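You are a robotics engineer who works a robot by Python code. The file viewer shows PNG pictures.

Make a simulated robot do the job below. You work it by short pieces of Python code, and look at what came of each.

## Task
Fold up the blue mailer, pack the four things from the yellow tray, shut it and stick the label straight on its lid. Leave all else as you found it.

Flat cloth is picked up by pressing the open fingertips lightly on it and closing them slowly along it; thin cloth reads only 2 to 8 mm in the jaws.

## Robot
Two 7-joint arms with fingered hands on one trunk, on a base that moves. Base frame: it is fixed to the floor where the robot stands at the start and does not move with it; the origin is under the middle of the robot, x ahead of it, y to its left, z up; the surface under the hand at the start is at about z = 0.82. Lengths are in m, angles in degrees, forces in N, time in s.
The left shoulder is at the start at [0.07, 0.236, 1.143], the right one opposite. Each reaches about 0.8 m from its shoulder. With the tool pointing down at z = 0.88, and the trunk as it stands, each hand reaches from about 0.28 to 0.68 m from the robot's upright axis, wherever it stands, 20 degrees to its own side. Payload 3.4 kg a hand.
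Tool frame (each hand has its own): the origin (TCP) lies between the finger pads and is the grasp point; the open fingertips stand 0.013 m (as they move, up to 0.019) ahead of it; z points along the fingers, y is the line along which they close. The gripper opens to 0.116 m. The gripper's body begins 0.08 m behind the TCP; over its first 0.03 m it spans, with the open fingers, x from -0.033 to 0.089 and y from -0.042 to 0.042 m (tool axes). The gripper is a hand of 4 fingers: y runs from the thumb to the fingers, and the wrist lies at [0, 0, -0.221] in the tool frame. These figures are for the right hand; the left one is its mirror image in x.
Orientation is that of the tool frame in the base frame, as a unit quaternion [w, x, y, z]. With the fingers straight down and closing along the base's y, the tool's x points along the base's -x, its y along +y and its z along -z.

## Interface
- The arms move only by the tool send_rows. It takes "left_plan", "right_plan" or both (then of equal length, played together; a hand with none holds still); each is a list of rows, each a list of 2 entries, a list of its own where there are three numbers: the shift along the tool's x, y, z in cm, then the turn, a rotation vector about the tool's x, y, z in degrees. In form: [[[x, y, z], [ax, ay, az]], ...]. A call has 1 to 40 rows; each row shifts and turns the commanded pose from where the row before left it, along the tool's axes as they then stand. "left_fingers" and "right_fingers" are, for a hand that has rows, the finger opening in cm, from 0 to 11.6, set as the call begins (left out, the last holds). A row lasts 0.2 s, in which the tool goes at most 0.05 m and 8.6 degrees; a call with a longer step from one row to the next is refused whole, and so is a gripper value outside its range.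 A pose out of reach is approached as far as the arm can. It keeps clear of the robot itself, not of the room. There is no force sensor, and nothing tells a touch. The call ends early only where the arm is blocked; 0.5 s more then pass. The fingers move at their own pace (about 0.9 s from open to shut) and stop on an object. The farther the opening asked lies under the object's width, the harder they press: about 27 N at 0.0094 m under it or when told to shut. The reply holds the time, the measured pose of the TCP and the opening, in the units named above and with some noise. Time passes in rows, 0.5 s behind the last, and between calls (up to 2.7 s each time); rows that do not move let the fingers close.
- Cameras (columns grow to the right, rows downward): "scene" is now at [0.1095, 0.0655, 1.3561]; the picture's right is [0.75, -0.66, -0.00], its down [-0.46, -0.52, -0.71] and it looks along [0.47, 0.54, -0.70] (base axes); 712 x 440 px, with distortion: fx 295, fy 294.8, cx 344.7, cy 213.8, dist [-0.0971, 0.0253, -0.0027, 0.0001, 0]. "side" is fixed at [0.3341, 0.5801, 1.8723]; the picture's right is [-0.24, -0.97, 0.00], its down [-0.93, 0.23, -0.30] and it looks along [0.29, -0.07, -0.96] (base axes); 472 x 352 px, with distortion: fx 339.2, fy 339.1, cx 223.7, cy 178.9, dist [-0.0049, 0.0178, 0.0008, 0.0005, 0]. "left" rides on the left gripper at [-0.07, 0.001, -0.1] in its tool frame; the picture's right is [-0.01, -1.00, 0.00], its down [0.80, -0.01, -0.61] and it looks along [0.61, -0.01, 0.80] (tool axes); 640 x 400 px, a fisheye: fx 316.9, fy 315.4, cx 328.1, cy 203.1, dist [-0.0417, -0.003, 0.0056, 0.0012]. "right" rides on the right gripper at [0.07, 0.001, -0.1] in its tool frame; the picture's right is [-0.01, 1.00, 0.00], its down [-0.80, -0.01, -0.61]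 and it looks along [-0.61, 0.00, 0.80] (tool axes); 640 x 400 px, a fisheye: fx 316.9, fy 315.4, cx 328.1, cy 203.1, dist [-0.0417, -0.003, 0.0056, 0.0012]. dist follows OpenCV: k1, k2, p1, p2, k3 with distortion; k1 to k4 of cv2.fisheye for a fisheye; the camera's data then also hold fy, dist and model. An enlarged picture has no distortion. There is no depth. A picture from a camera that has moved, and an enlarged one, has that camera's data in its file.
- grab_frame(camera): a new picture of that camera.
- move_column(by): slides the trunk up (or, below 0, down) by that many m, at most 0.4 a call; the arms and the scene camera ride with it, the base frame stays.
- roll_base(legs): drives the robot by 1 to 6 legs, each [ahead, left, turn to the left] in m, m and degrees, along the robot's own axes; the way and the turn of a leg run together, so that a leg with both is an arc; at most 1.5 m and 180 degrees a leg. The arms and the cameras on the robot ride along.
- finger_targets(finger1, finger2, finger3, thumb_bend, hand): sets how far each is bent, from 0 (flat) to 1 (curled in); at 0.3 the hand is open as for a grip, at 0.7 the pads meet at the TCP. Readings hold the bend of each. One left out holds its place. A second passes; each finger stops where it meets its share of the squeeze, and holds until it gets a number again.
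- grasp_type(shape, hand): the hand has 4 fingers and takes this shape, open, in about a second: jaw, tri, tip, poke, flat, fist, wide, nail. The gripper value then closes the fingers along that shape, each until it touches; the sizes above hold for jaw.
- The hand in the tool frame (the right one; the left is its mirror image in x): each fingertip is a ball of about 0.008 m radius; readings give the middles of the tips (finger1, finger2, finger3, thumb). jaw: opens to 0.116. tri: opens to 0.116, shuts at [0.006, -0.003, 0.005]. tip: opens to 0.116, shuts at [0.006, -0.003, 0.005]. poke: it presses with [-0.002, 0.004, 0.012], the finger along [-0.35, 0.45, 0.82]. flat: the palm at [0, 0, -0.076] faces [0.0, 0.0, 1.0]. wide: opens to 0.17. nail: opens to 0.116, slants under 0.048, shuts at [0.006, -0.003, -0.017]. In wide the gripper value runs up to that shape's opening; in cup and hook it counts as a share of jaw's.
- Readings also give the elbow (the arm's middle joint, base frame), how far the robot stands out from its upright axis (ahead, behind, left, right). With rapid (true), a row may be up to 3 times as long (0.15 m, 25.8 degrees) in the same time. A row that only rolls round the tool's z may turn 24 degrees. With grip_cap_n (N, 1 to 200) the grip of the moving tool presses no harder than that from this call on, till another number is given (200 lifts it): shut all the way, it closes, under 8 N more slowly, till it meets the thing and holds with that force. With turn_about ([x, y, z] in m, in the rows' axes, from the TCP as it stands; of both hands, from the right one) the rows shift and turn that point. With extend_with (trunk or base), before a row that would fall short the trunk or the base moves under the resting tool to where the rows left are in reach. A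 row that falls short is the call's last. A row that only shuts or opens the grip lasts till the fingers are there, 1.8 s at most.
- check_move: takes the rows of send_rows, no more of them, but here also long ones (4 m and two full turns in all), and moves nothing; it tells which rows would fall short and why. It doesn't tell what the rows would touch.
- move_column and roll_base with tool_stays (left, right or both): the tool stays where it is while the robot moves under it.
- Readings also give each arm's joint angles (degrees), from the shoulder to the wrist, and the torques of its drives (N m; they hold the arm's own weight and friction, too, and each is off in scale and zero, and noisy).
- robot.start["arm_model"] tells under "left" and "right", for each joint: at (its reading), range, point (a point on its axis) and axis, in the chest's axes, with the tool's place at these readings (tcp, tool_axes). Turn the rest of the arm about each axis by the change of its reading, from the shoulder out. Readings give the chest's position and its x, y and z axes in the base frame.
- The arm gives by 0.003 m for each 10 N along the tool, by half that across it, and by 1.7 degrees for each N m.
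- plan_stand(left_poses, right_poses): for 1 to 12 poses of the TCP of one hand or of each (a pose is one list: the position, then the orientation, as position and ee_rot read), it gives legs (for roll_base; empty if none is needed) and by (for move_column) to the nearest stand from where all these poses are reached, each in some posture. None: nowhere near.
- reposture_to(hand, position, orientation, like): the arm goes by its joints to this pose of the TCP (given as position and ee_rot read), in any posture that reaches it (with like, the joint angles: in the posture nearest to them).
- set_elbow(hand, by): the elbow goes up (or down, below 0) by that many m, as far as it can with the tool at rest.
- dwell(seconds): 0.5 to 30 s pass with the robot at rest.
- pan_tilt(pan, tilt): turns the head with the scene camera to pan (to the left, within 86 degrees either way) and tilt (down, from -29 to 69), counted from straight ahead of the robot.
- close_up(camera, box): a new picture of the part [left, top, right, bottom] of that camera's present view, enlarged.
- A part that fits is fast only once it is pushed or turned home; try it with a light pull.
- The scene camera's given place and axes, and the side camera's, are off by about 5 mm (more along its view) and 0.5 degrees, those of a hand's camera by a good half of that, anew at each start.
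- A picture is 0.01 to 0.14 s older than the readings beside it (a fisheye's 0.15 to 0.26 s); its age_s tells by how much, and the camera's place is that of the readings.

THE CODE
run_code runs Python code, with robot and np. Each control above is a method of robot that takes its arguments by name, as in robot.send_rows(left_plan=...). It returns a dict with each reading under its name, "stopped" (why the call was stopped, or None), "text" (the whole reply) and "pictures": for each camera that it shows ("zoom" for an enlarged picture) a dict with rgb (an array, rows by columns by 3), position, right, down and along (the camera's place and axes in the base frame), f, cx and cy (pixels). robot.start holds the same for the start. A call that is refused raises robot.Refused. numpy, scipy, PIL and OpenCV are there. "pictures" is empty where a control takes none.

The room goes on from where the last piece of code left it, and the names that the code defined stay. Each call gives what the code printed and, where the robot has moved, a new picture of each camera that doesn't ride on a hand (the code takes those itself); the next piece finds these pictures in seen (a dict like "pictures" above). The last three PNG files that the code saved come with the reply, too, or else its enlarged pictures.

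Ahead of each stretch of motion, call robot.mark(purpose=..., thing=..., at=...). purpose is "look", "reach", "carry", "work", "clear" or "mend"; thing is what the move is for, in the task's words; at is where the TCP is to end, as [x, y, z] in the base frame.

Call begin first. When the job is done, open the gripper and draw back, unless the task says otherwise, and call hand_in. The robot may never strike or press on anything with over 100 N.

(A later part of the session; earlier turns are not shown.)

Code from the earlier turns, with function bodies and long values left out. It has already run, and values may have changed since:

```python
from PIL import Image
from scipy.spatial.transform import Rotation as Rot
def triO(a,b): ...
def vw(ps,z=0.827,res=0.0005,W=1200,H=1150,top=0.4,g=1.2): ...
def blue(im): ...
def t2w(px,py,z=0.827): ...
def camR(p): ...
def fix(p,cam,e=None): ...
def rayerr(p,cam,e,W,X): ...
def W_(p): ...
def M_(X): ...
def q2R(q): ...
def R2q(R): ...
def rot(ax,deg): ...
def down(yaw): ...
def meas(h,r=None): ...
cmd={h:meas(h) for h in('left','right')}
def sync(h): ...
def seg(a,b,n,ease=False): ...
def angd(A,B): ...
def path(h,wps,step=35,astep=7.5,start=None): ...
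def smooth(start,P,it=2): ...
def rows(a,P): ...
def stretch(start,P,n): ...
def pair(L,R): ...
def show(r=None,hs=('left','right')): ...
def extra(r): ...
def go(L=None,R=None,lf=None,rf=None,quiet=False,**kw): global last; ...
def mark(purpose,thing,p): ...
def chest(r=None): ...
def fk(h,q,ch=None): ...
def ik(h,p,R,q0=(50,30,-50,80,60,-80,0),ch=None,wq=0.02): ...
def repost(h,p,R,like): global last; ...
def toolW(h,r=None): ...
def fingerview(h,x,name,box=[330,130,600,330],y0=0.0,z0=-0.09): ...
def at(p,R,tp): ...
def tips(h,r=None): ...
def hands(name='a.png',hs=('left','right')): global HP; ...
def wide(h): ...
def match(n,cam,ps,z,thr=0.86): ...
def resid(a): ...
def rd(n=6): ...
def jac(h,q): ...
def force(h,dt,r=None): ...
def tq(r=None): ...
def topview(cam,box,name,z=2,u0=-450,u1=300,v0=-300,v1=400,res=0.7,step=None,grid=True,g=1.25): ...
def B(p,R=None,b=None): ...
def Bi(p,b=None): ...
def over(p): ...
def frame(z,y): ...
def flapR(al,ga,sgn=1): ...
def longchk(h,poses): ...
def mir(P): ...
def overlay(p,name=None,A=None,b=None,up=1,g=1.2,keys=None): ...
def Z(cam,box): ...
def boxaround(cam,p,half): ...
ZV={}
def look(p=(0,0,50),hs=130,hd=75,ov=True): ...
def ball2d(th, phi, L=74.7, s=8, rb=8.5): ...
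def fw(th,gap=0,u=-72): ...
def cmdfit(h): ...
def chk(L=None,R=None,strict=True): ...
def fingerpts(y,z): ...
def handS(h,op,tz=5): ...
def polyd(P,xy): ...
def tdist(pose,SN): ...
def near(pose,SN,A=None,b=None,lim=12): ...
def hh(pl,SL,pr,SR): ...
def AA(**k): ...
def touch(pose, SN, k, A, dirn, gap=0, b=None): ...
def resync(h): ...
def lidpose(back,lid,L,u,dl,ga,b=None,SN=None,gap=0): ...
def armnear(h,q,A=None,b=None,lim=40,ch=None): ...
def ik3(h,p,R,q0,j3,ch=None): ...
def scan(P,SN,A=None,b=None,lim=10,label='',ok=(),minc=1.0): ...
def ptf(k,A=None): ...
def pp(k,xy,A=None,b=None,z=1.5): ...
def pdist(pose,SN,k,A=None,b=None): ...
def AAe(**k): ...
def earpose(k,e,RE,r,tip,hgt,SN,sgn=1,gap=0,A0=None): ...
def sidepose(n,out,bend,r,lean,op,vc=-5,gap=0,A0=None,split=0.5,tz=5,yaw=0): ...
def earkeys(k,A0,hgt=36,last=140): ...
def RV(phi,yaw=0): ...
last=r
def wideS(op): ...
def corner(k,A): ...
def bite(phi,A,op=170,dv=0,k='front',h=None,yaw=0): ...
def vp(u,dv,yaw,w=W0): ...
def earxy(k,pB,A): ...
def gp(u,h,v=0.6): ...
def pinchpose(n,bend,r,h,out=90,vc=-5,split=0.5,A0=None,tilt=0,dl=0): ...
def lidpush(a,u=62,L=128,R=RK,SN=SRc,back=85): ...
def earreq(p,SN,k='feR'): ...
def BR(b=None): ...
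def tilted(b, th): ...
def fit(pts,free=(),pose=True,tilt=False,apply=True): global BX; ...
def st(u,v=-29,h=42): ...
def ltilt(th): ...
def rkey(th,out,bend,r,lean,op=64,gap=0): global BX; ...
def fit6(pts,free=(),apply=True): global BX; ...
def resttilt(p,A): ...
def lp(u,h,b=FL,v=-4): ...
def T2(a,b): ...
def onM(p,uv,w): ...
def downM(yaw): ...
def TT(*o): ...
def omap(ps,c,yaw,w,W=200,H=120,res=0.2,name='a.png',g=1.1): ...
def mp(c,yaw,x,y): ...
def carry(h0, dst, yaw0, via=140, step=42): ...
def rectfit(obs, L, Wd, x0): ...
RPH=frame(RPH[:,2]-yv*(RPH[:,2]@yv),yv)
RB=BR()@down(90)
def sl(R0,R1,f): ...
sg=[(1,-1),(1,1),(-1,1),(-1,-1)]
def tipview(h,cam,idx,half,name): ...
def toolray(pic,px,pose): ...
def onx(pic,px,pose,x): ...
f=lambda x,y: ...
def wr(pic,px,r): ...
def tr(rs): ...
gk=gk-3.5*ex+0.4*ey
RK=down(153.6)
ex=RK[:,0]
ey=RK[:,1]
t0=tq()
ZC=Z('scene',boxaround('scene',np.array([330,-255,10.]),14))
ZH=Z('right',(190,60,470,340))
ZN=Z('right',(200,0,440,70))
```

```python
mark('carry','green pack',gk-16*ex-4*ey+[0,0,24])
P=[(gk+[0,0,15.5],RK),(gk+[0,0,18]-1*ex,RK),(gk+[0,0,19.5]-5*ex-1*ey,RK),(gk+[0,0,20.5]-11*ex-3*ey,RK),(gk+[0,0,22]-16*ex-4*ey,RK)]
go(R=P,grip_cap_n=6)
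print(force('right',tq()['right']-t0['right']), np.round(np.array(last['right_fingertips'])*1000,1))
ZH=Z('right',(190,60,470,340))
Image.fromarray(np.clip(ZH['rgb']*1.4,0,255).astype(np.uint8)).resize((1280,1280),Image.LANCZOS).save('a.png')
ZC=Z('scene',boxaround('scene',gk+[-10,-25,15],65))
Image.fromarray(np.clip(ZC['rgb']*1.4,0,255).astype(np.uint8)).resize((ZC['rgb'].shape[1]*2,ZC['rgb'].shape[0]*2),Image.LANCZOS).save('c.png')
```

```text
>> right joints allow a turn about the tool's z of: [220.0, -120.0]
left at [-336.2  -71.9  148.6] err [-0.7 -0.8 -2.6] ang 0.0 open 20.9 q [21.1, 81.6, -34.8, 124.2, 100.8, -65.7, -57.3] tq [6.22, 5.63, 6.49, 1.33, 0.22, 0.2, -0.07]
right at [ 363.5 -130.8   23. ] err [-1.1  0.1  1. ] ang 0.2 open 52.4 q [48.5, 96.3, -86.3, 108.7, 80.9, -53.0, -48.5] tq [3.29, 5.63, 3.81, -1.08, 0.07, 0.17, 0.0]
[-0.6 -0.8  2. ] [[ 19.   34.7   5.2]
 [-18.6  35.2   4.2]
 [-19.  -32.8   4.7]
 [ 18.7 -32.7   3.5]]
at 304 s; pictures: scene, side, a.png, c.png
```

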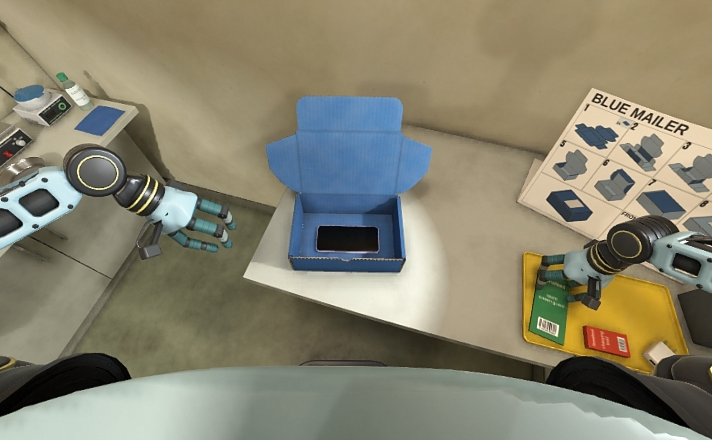

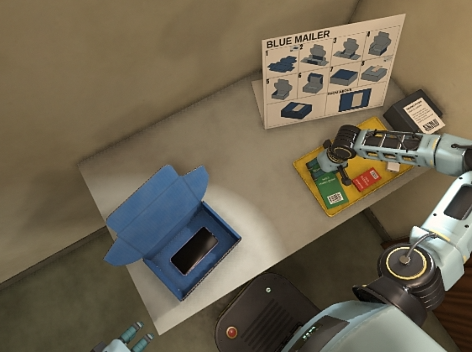

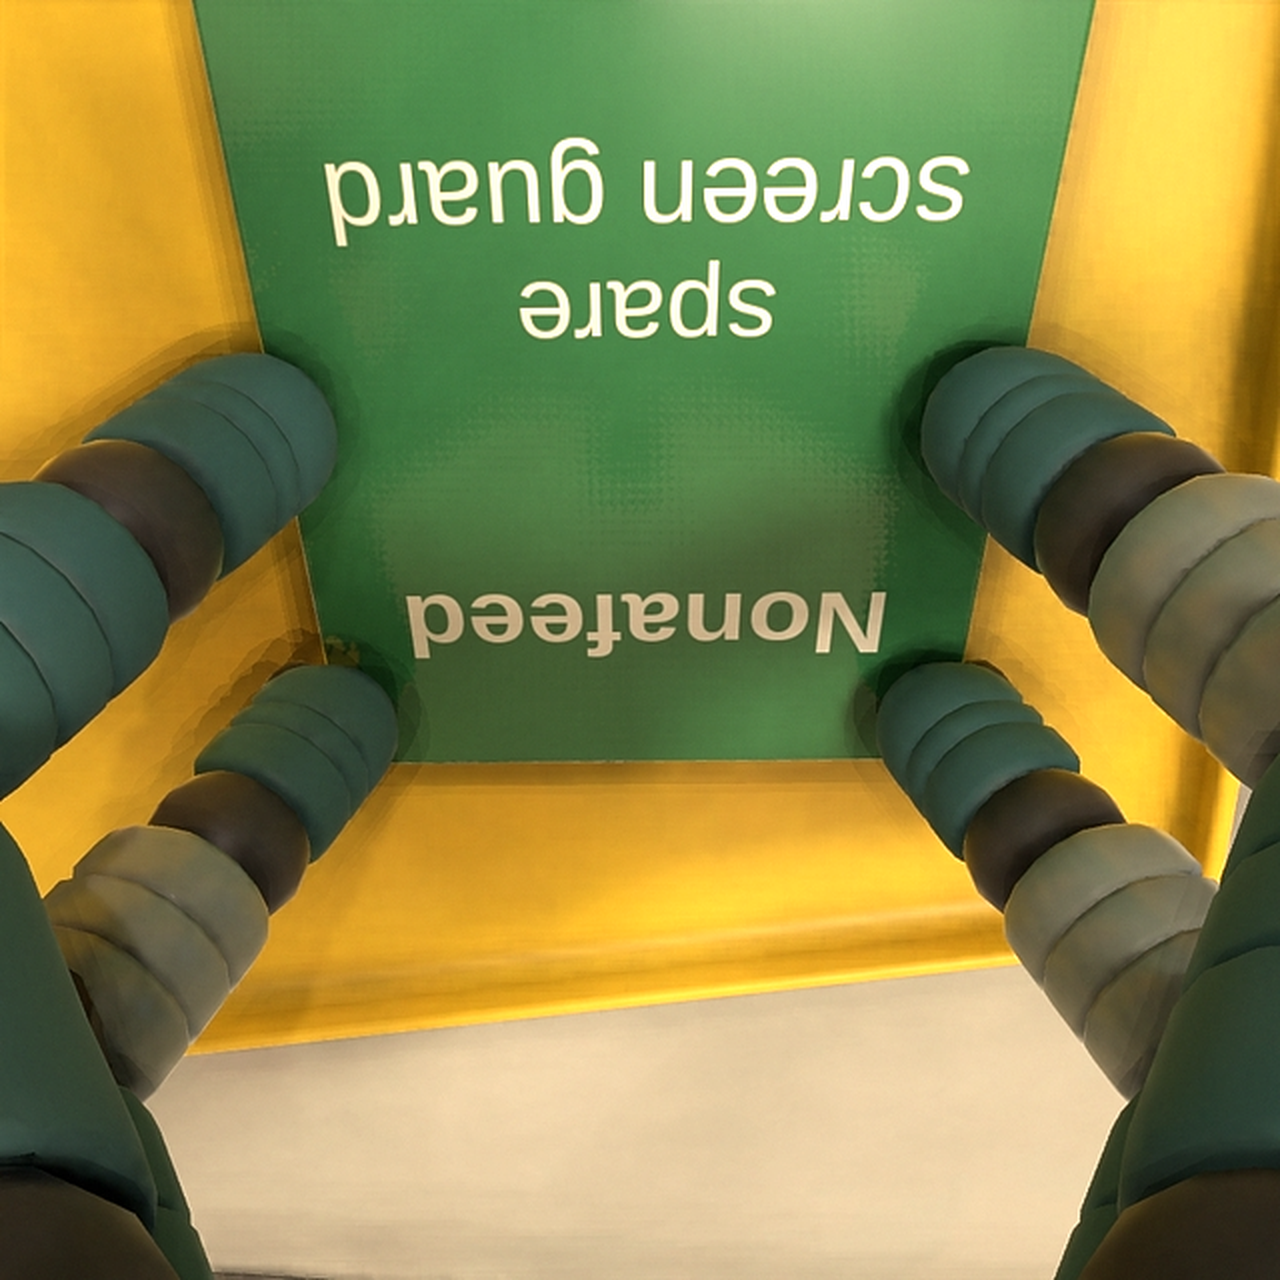

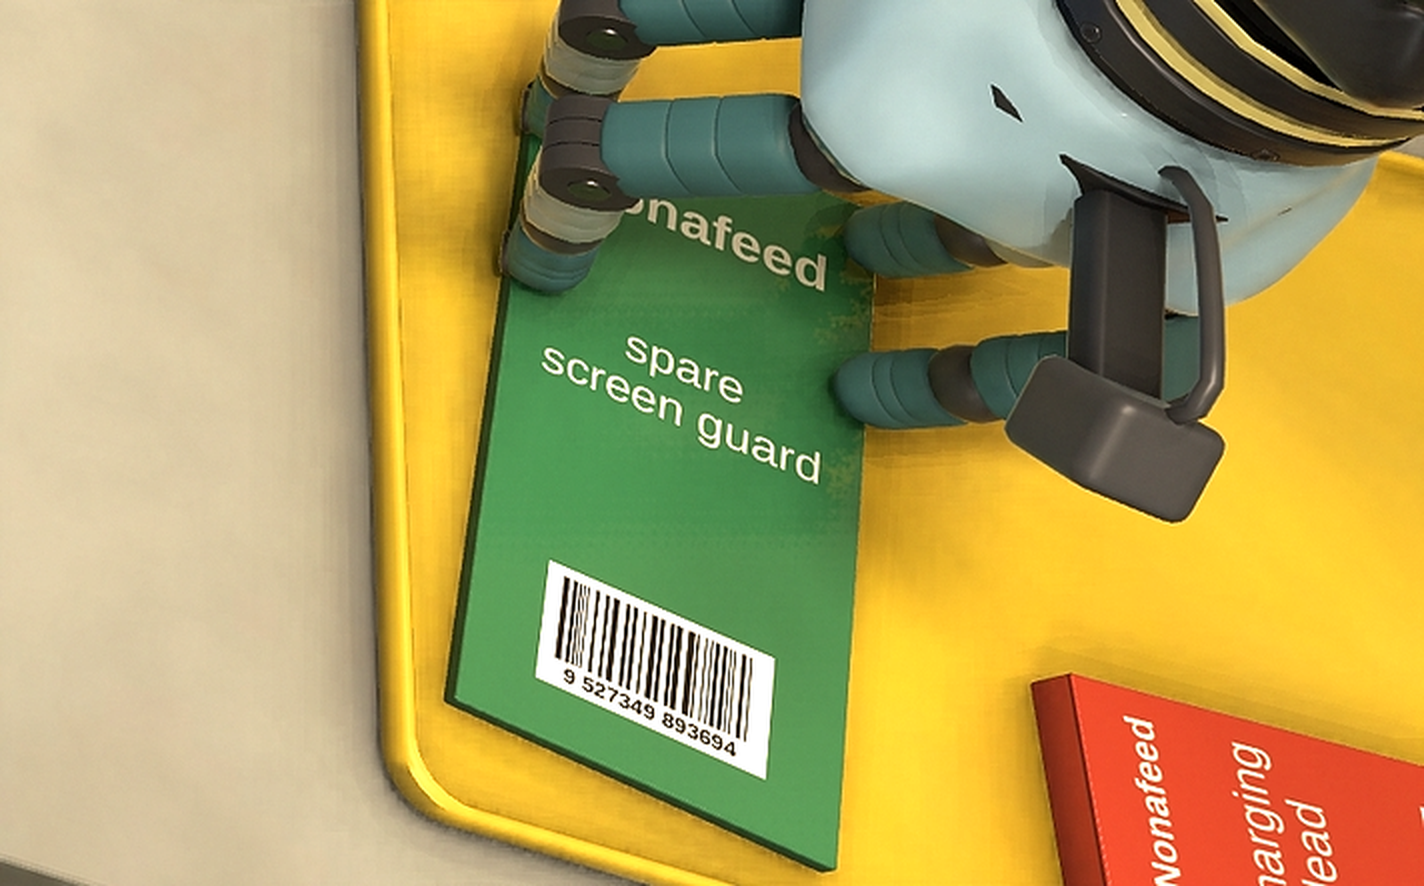

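```python
tc=np.array([440,-200,8.])
ZC=Z('scene',boxaround('scene',tc,105)); ZS=Z('side',boxaround('side',tc,72)); HH=robot.grab_frame(camera='right')['pictures']['right']
omap([ZC],tc[:2],-17,11,W=400,H=260,res=0.3,name='a.png')
omap([ZS],tc[:2],-17,11,W=400,H=260,res=0.3,name='b.png')
Image.fromarray(HH['rgb']).resize((1280,800),Image.LANCZOS).save('c.png')
```

```text
at 304 s; pictures: a.png, b.png, c.png
```

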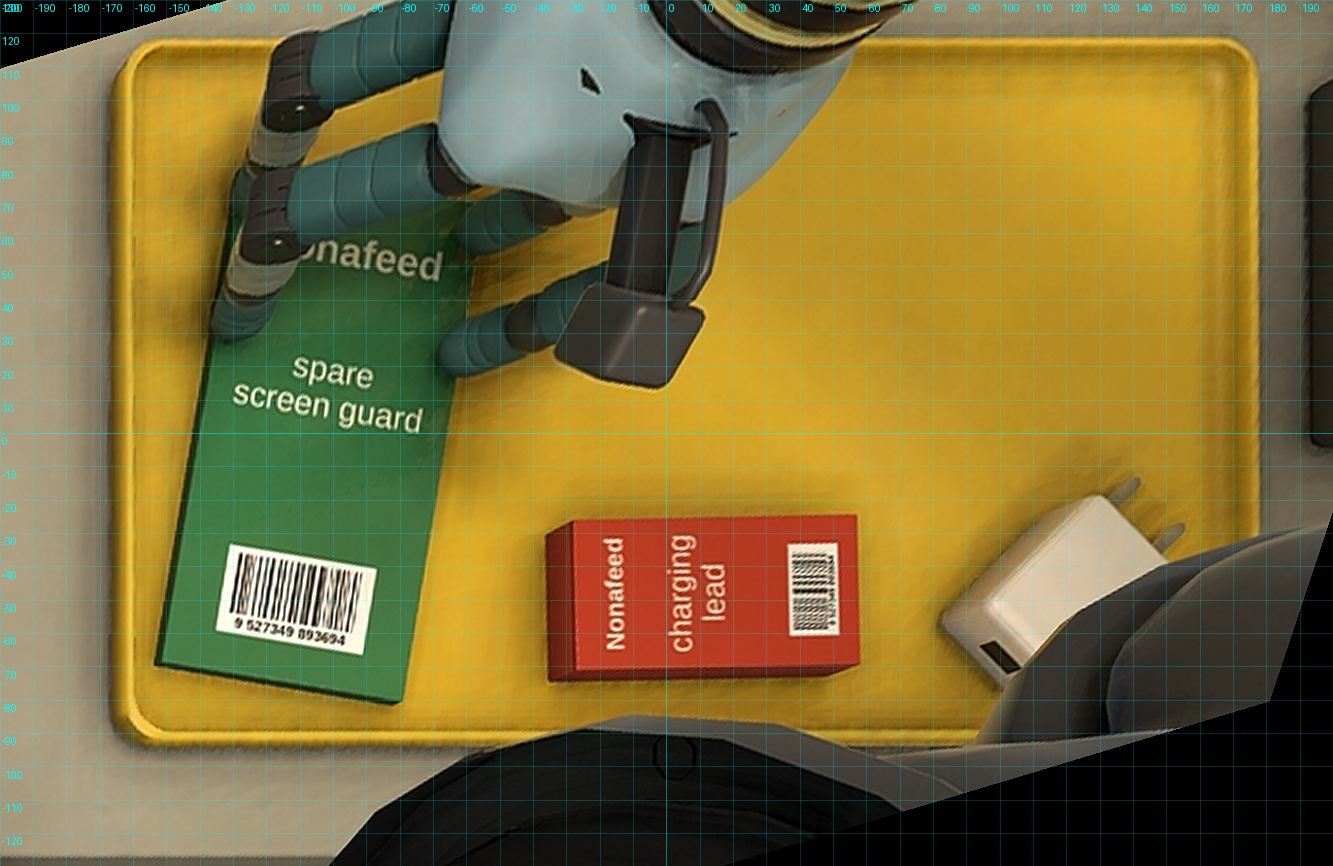

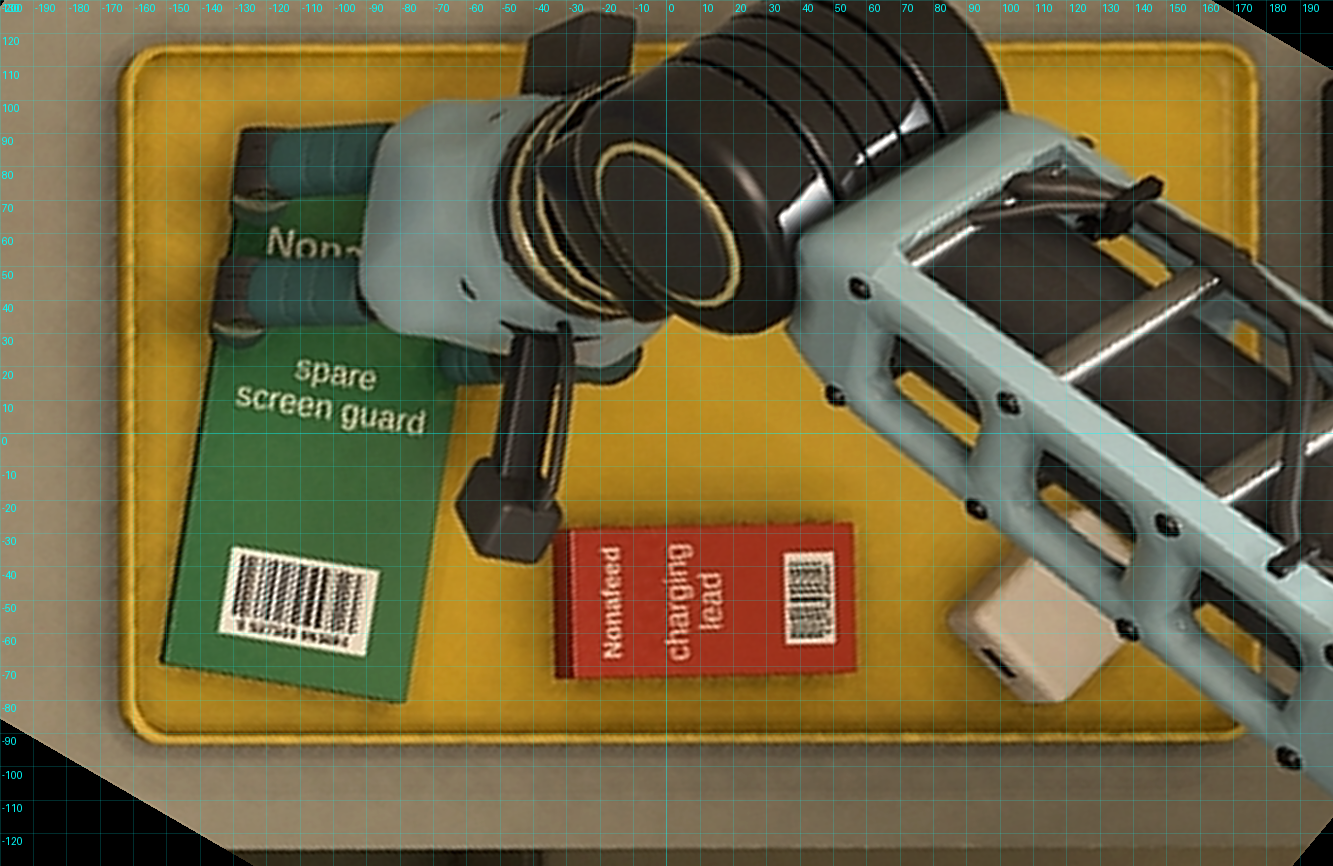

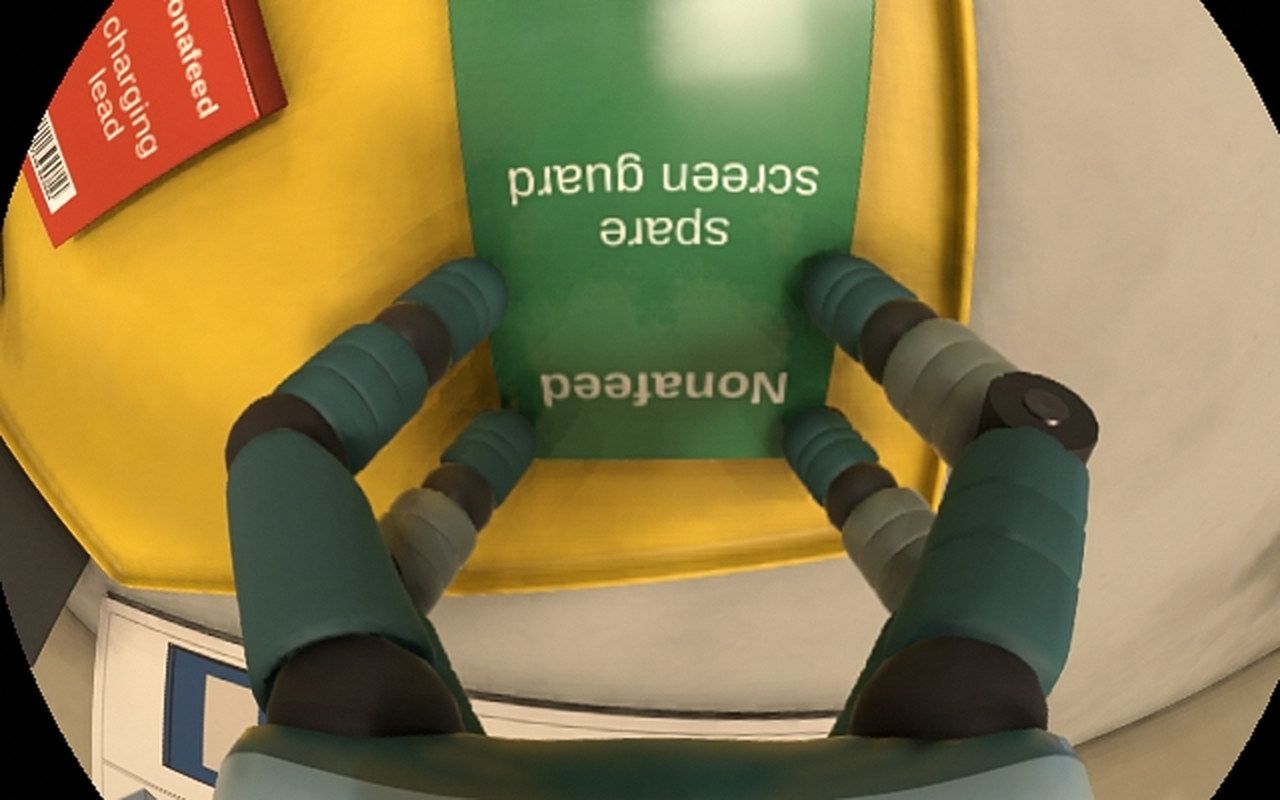

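```python
c=cmd['right'][0]
mark('carry','green pack',c+[0,0,14])
go(R=[(c+[0,0,3],RK),(c+[0,0,8],RK),(c+[0,0,14],RK)])
print(np.round(np.array(last['right_fingertips'])*1000,1))
ZH=Z('right',(190,60,470,340))
Image.fromarray(np.clip(ZH['rgb']*1.4,0,255).astype(np.uint8)).resize((1280,1280),Image.LANCZOS).save('a.png')
ZC=Z('scene',boxaround('scene',gk+[-10,-25,15],65))
Image.fromarray(np.clip(ZC['rgb']*1.4,0,255).astype(np.uint8)).resize((ZC['rgb'].shape[1]*2,ZC['rgb'].shape[0]*2),Image.LANCZOS).save('c.png')
```

```text
>> right joints allow a turn about the tool's z of: [220.0, -120.0]
left at [-335.7  -71.9  148.8] err [-0.2 -0.8 -2.4] ang 0.0 open 20.9 q [21.0, 81.7, -34.7, 124.3, 100.8, -65.6, -57.3] tq [6.27, 5.85, 6.25, 1.3, 0.21, 0.29, -0.1]
right at [ 364.6 -132.    36.3] err [ 0.  -1.2  0.3] ang 0.2 open 52.4 q [49.1, 98.0, -85.1, 110.5, 81.4, -54.5, -48.6] tq [3.55, 6.95, 4.59, -0.32, 0.3, -0.08, -0.05]
[[ 19.   34.7   5.2]
 [-18.4  35.2   5. ]
 [-19.  -32.8   4.7]
 [ 18.7 -32.7   3.5]]
at 305 s; pictures: scene, side, a.png, c.png
```

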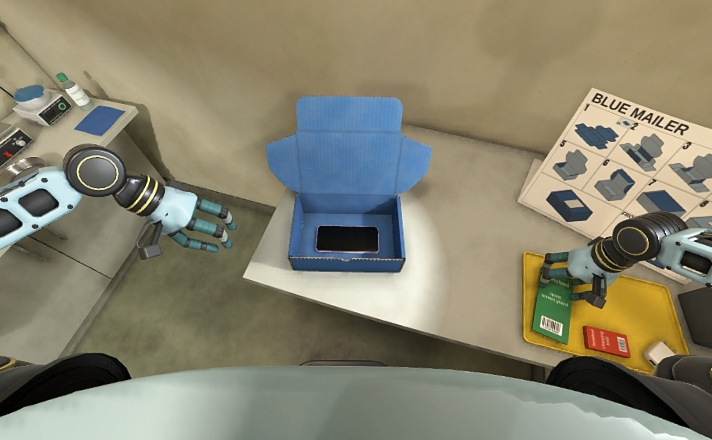

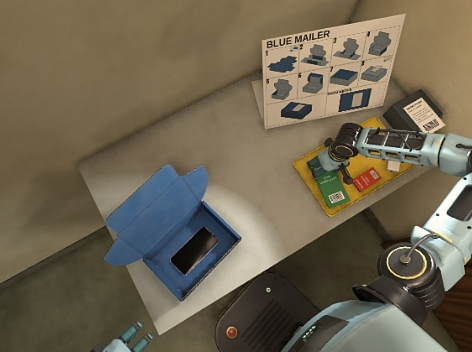

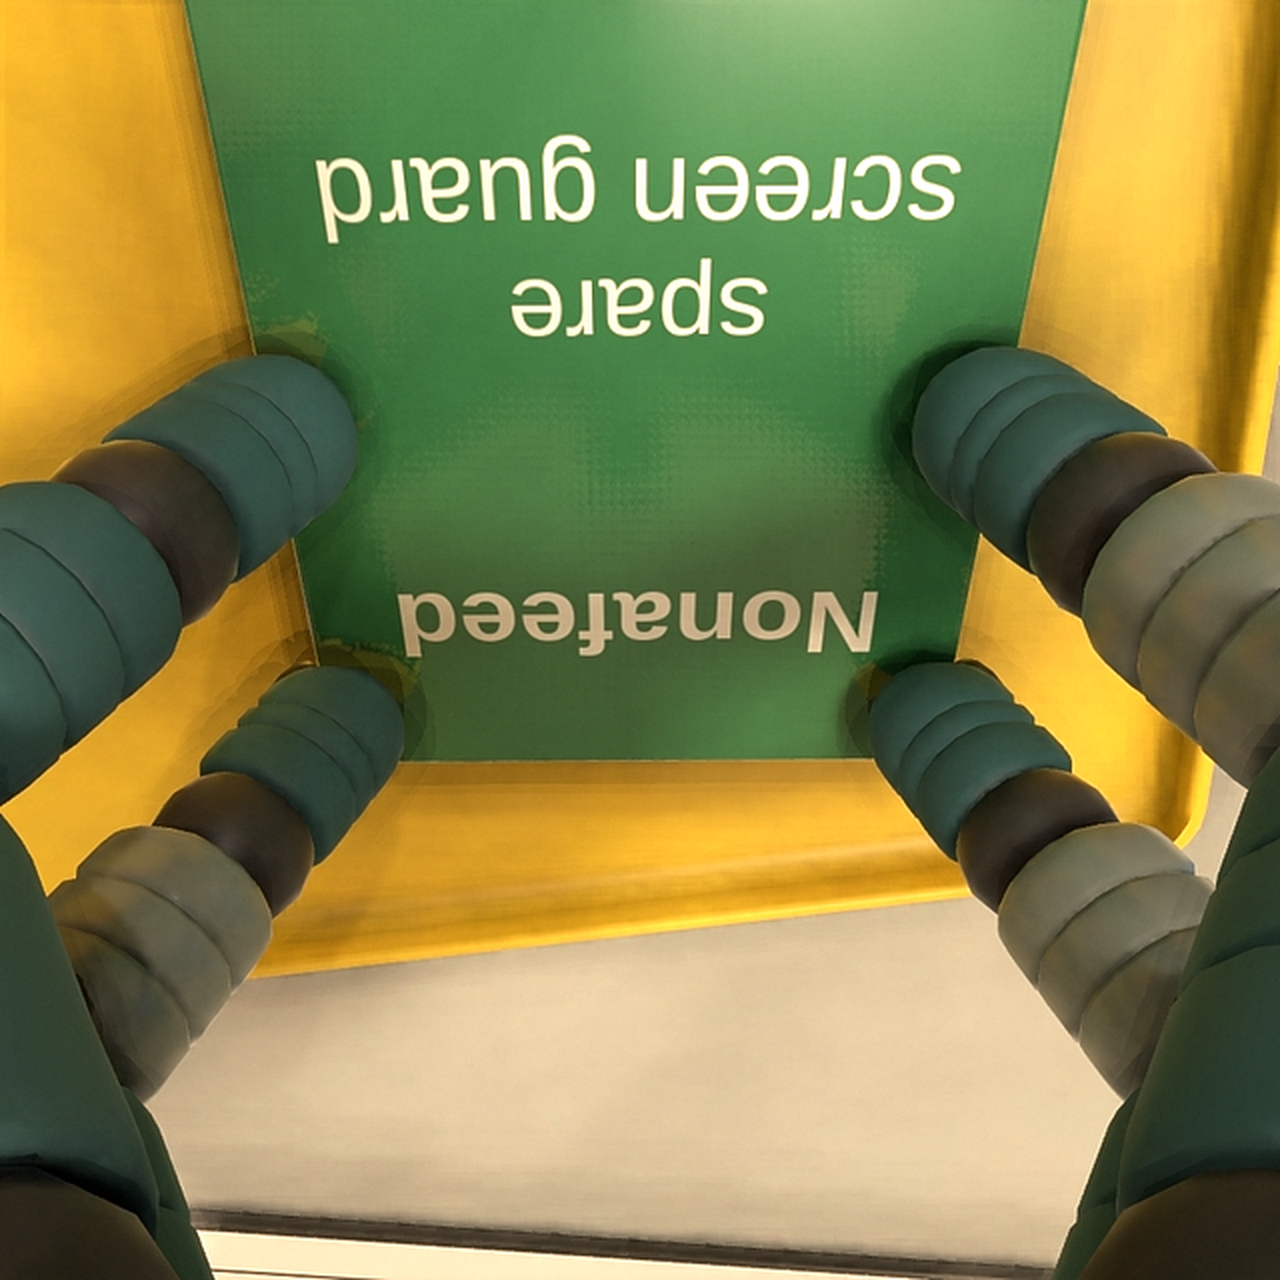

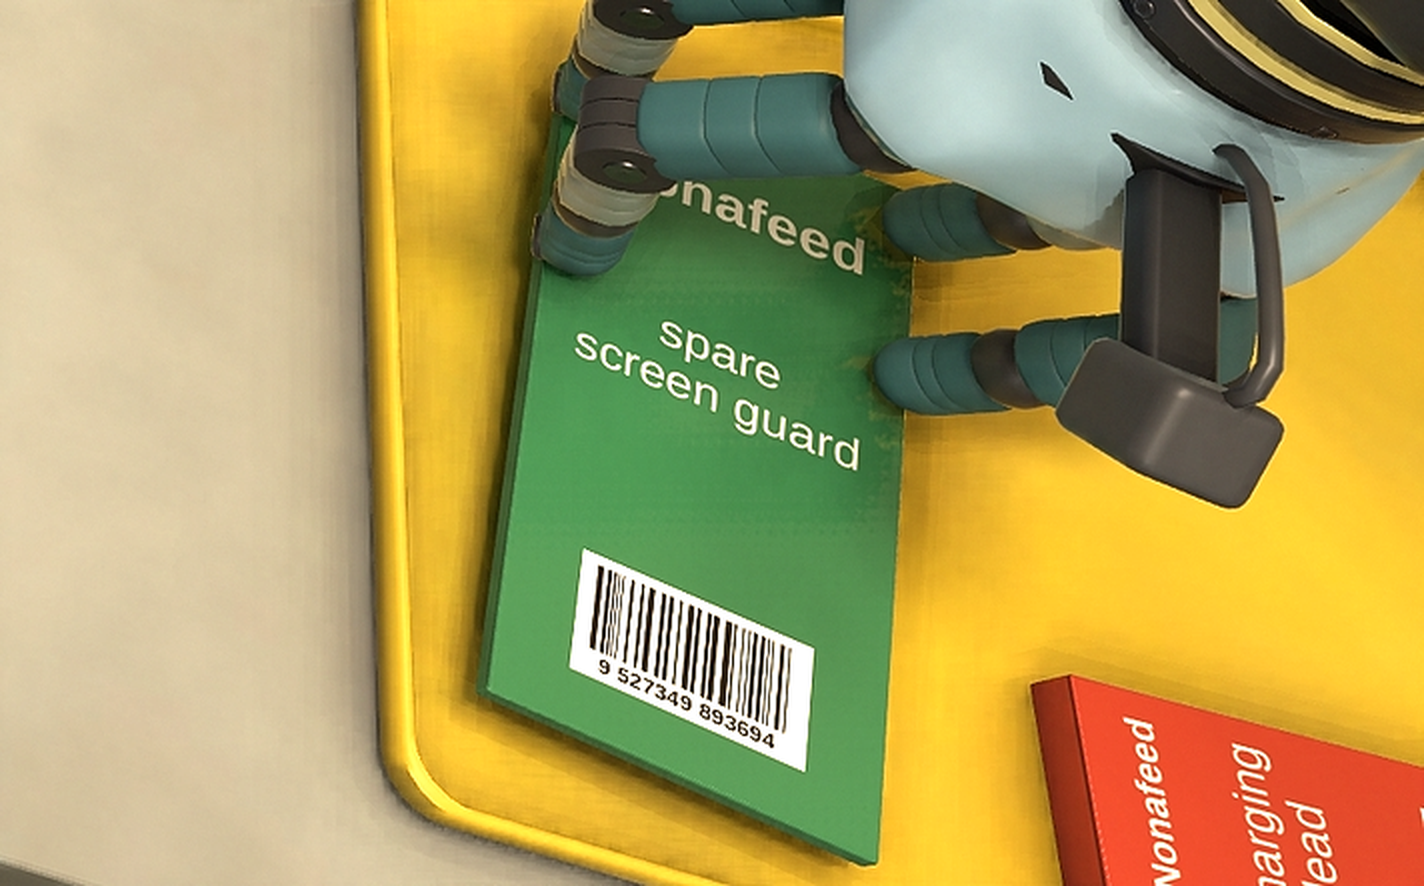

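```python
pose=meas('right')
q=[]
for px in((186,0),(1087,0),(318,665),(957,660),(640,759)):
    o,d=toolray(ZH,np.array(px)/2,pose); q.append((o+d*(11-o[2])/d[2]).round(1))
print(q)
xo=q[4][0]+75; yo=(q[0][1]+q[1][1]+q[2][1]+q[3][1])/4; print(xo,yo)
dst=B((xo,0.5,30.3)); c=cmd['right'][0]; print(dst)
d0=dst*[1,1,0]
W=[(c+[0,0,9],RK,10),(c+[-12,5,28],sl(RK,RB,.05),18),(np.array([280,-92,98.]),sl(RK,RB,.32),28),(np.array([170,-48,118.]),sl(RK,RB,.68),33),(np.array([40,-14,120.]),RB,33),(d0+[22,0,117],RB,26),(d0+[4,0,104],RB,20),(d0+[0,0,84],RB,20),(d0+[0,0,48],RB,18)]
P=path('right',W); P3=path('right',[(dst+[0,0,4],RB,8),(dst,RB,4)],start=P[-1])
# pack corners against the walls
cs=np.array([[xo+a*75,yo+b*36.5,17.5] for a in(-1,1) for b in(-1,1)])
for p,R in P:
    X=np.array([Bi(p+R@k) for k in cs]) 
    if X[:,0].min()<135: print(p.round(0),X[:,0].min().round(0),X[:,0].max().round(0),X[:,1].min().round(0),X[:,1].max().round(0),X[:,2].min().round(0))
scan(P+P3,handS('right',52),lim=15)
chk(R=P+P3)
mark('carry','green pack',dst)
go(R=P)
ZH=Z('right',(120,0,540,400))
Image.fromarray(np.clip(ZH['rgb']*1.2,0,255).astype(np.uint8)).resize((960,960),Image.LANCZOS).save('c.png')
look((0,0,40),120,60,ov=False)
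```

```text
[array([ 52.3, -34.5,  11. ]), array([51.7, 38.5, 11. ]), array([-16., -35.,  11.]), array([-16. ,  38.5,  11. ]), array([-31. ,   2.1,  11. ])]
44.0 1.875
[-54.2708  -6.8777  30.3   ]
[144. -41. 118.] 118.0 283.0 -96.0 17.0 101.0
[118. -34. 119.] 92.0 255.0 -82.0 21.0 101.0
[ 92. -28. 119.] 67.0 226.0 -68.0 26.0 102.0
[ 66. -21. 120.] 43.0 198.0 -54.0 30.0 102.0
[ 40. -14. 120.] 19.0 169.0 -39.0 34.0 102.0
[ 16. -12. 119.] -5.0 145.0 -37.0 36.0 101.0
[ -8.  -9. 118.] -29.0 121.0 -35.0 38.0 100.0
[-32.  -7. 117.] -53.0 97.0 -34.0 39.0 99.0
[-41.  -7. 110.] -62.0 88.0 -34.0 39.0 93.0
[-50.  -7. 104.] -71.0 79.0 -34.0 39.0 86.0
[-52.  -7.  94.] -73.0 77.0 -34.0 39.0 76.0
[-54.  -7.  84.] -75.0 75.0 -34.0 39.0 66.0
[-54.  -7.  66.] -75.0 75.0 -34.0 39.0 48.0
[-54.  -7.  48.] -75.0 75.0 -34.0 39.0 30.0
 {'front': (13.2, 'f3.6', 27), 'base': (14.3, 'f1.16', 27)}
28 rows: every row is in reach
  >> right joints allow a turn about the tool's z of: [140.0, -240.0]
left at [-336.7  -71.6  150.1] err [-1.2 -0.5 -1.1] ang 0.0 open 20.9 q [21.1, 82.1, -34.6, 124.7, 101.2, -65.6, -57.2] tq [6.09, 6.0, 6.22, 1.5, 0.23, 0.22, -0.06]
right at [-56.3  -7.9  48.5] err [-2.  -1.   0.5] ang 0.4 open 0.0 q [59.4, 25.4, -81.6, 95.9, 61.9, -87.5, 69.9] tq [10.65, -0.82, 5.21, 1.98, 0.27, 0.02, -0.04]
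at 311 s; pictures: scene, side, c.png, a.png, b.png
```

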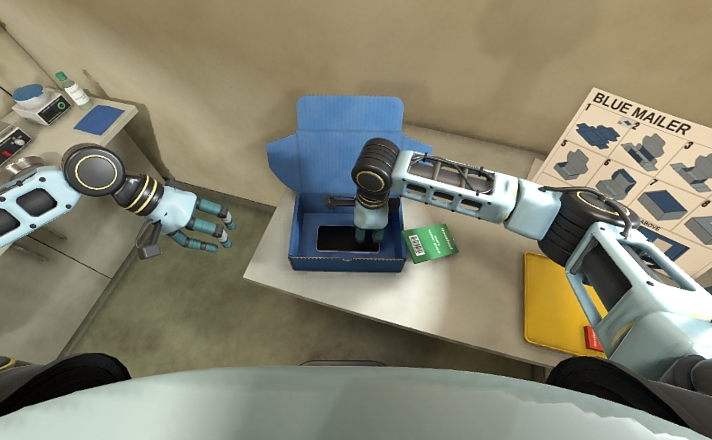

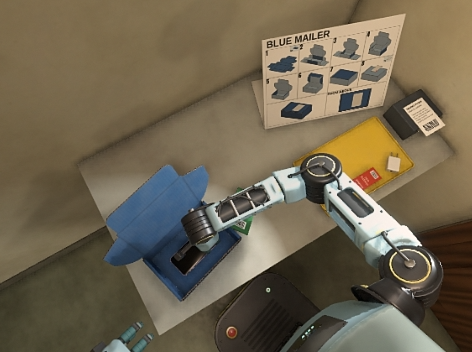

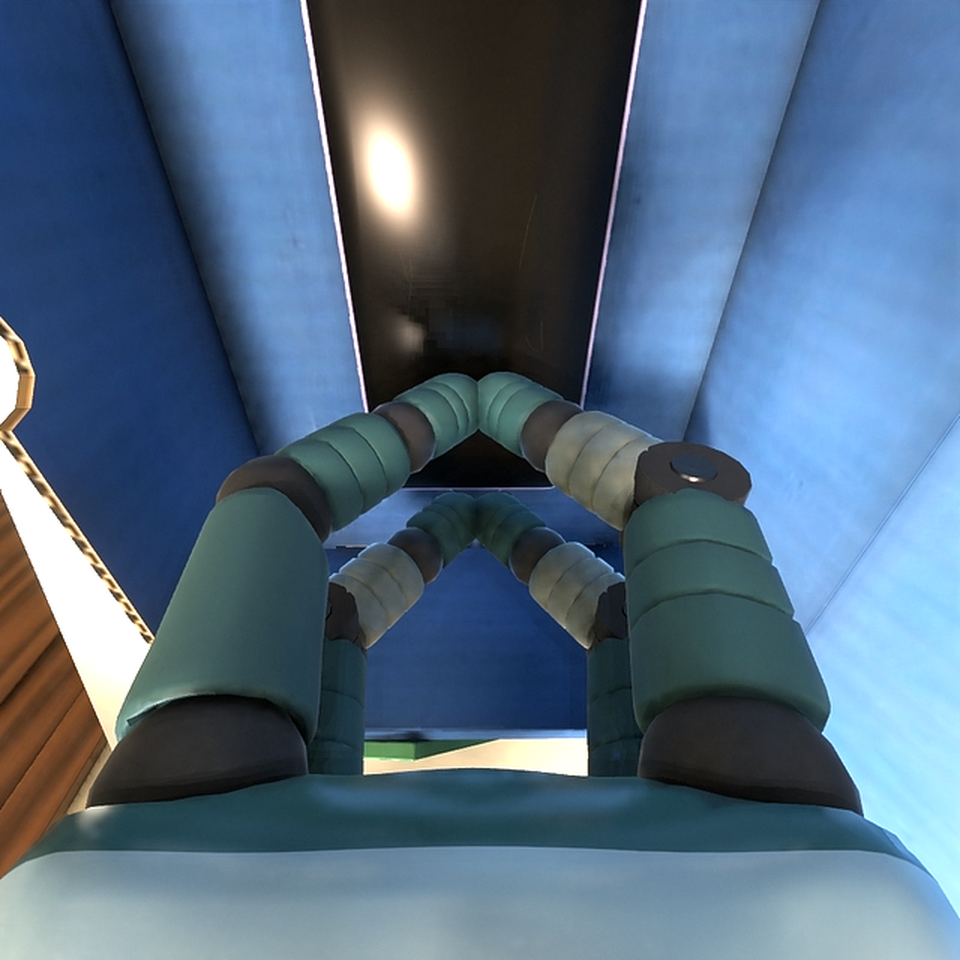

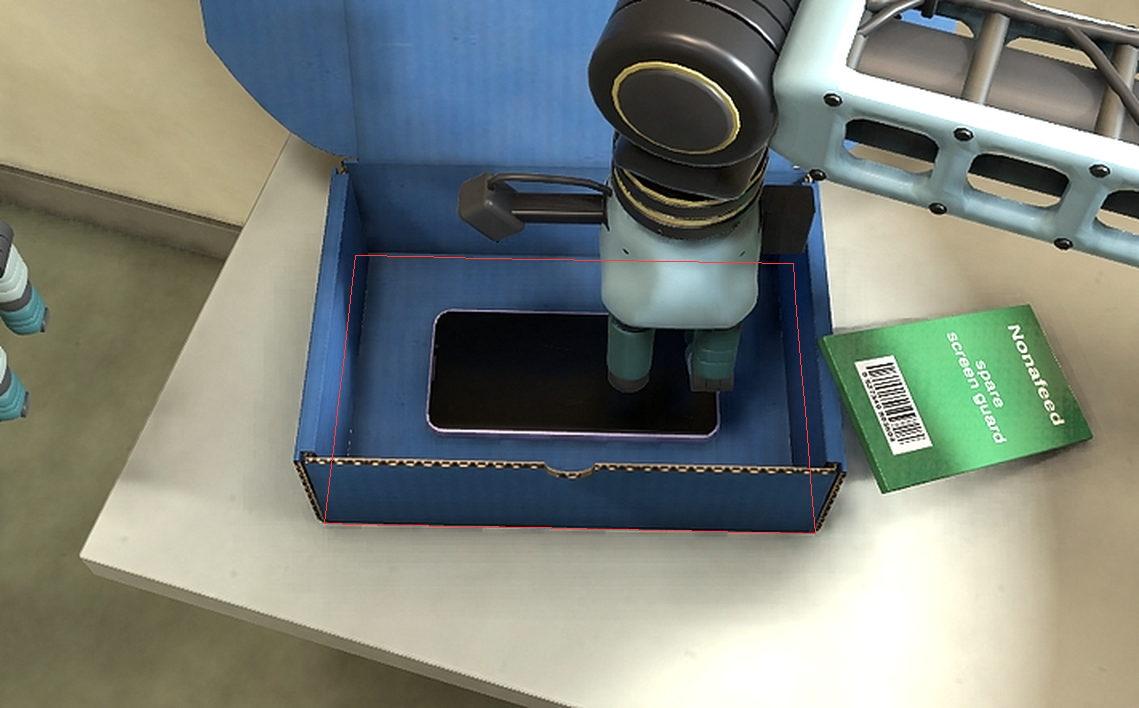

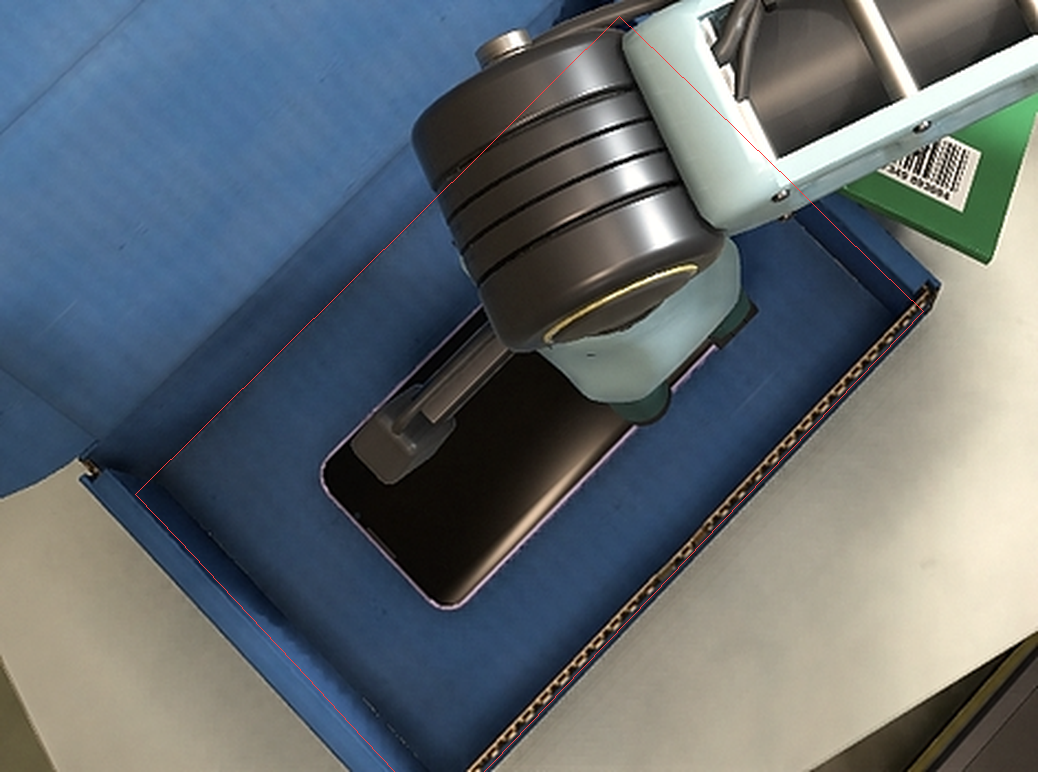

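```python
x0=np.r_[[85,-25,45],Rot.from_matrix(rot('w',15)@RPH).as_rotvec()]
obs=[(ZV['scene'],(1,1),(823,337),1.6),(ZV['scene'],(1,-1),(886,488),1.6),(ZV['scene'],(-1,-1),(1091,436),1.6),(ZV['scene'],(-1,1),(1029,305),1.6),(ZV['side'],(1,-1),(991,257),2.2)]
ck,Rk=rectfit(obs,150,73,x0)
for s in sg: print(s,(ck+Rk@[s[0]*75,s[1]*36.5,0]).round(1),Bi(ck+Rk@[s[0]*75,s[1]*36.5,4.6]).round(1))
print(Rk[:,2])
ZC=Z('scene',boxaround('scene',ck,45)); Image.fromarray(ZC['rgb']).resize((1424,886),Image.LANCZOS).save('a.png')
```

```text
centre [ 86.2 -31.2  47.7] x [-0.815 -0.365  0.449] y [-0.316  0.931  0.184] res [0.3 1.1 0.6 0.6 1. ]
(1, -1) [ 36.6 -92.6  74.7] [134.7 -83.   70.7]
(1, 1) [ 13.6 -24.6  88.1] [110.  -15.6  84.1]
(-1, 1) [135.9  30.1  20.8] [230.9  42.1  16.7]
(-1, -1) [158.9 -37.8   7.3] [255.6 -25.2   3.3]
[-0.4853  0.0081 -0.8743]
at 311 s; pictures: a.png
```

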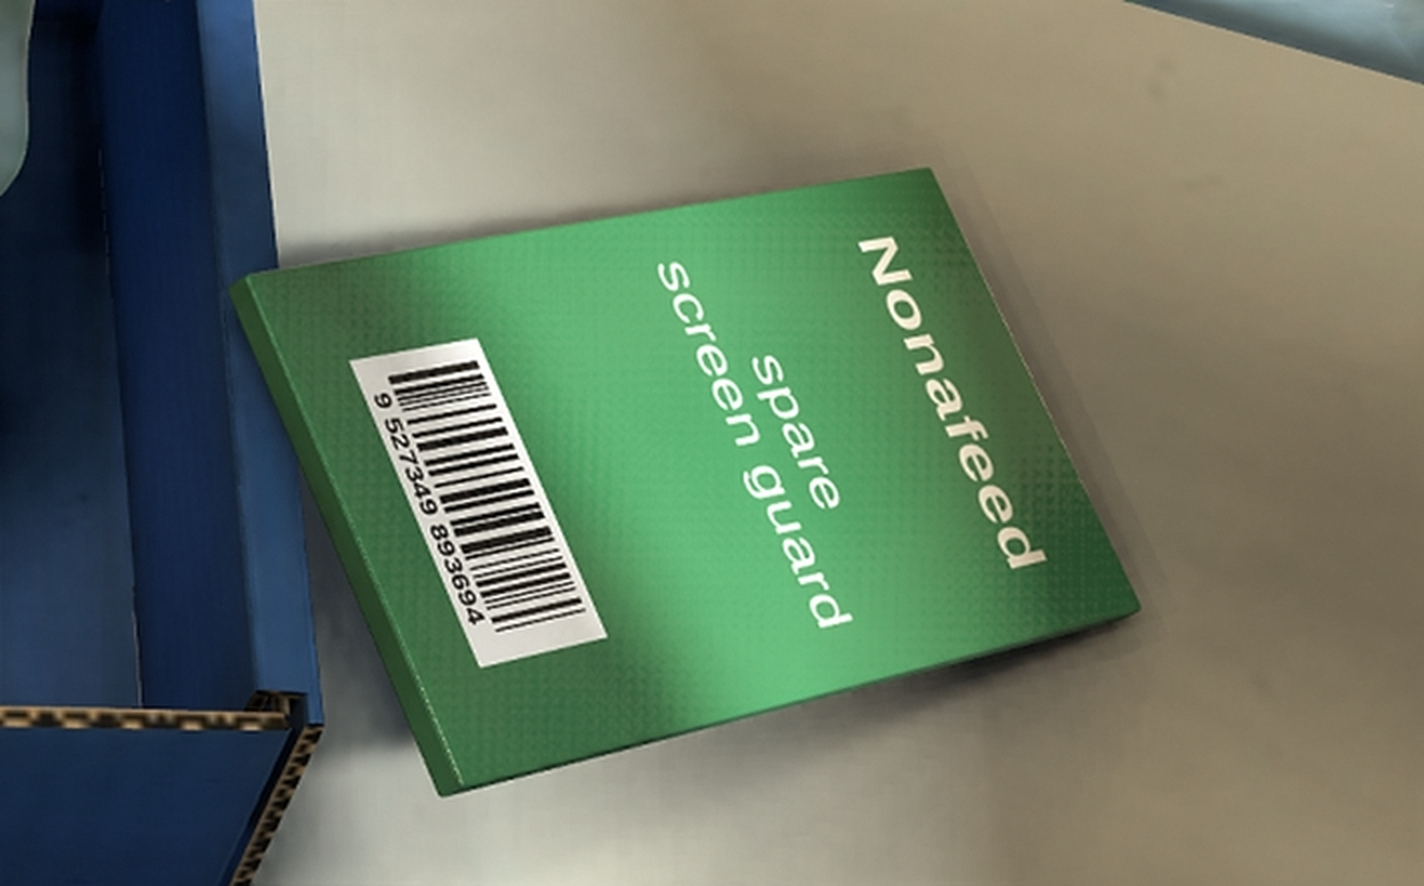

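```python
c=cmd['right'][0]; hov=(ck-Rk[:,2]*42,Rk)
W=[(c+[2,0,38],RB,30),(c+[22,-2,70],RB,34),(np.array([30,-18,128.]),sl(RB,Rk,.35),38),(np.array([98,-30,114.]),sl(RB,Rk,.85),36),(hov[0]+[3,0,12],Rk,22),(hov[0],Rk,14)]
P=path('right',W,astep=8)
SN=handS('right',90); scan(P,SN,lim=20)
def packgap(P,SN,c,R):
    o=[]
    for p,Rr in P:
        X=(p+SN[0][:,:3]@Rr.T-c)@R; d=np.maximum(np.abs(X-[0,0,2.3])-[75,36.5,2.3],0); o.append((np.linalg.norm(d,axis=1)-SN[0][:,3]).min())
    return np.round(o,0)
print(packgap(P,SN,ck,Rk))
chk(R=P)
mark('mend','green pack',hov[0])
go(R=P+[hov],rf=90,grip_cap_n=20)
ZH=Z('right',(120,0,540,400))
Image.fromarray(ZH['rgb']).resize((1280,1280),Image.LANCZOS).save('a.png')
ZS=Z('side',boxaround('side',ck,45))
Image.fromarray(ZS['rgb']).resize((ZS['rgb'].shape[1]*2,ZS['rgb'].shape[0]*2),Image.LANCZOS).save('b.png')
ZC=Z('scene',boxaround('scene',ck,70))
Image.fromarray(ZC['rgb']).resize((ZC['rgb'].shape[1]*2,ZC['rgb'].shape[0]*2),Image.LANCZOS).save('c.png')
```

```text
{'front': (12.8, 'f3.12', 0), 'back': (16.9, 'f1.12', 0), 'lid': (17.0, 'f1.12', 0)}
[48. 47. 41. 41. 27. 37. 35. 42. 50. 43. 33.]
11 rows: every row is in reach
  >> right joints allow a turn about the tool's z of: [160.0, -180.0]
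left at [-337.   -70.5  150.6] err [-1.5  0.5 -0.6] ang 0.0 open 20.9 q [21.2, 82.0, -34.5, 124.6, 101.2, -65.7, -57.2] tq [5.61, 6.56, 6.6, 1.35, 0.26, 0.25, -0.1]
right at [105.9 -33.1  83.9] err [-0.7 -1.6 -0.6] ang 0.4 open 90.6 q [44.9, 71.4, -65.7, 111.1, 95.8, -60.3, 7.6] tq [6.97, 3.73, 5.17, 0.88, 0.5, 0.18, 0.04]
at 314 s; pictures: scene, side, a.png, b.png, c.png
```

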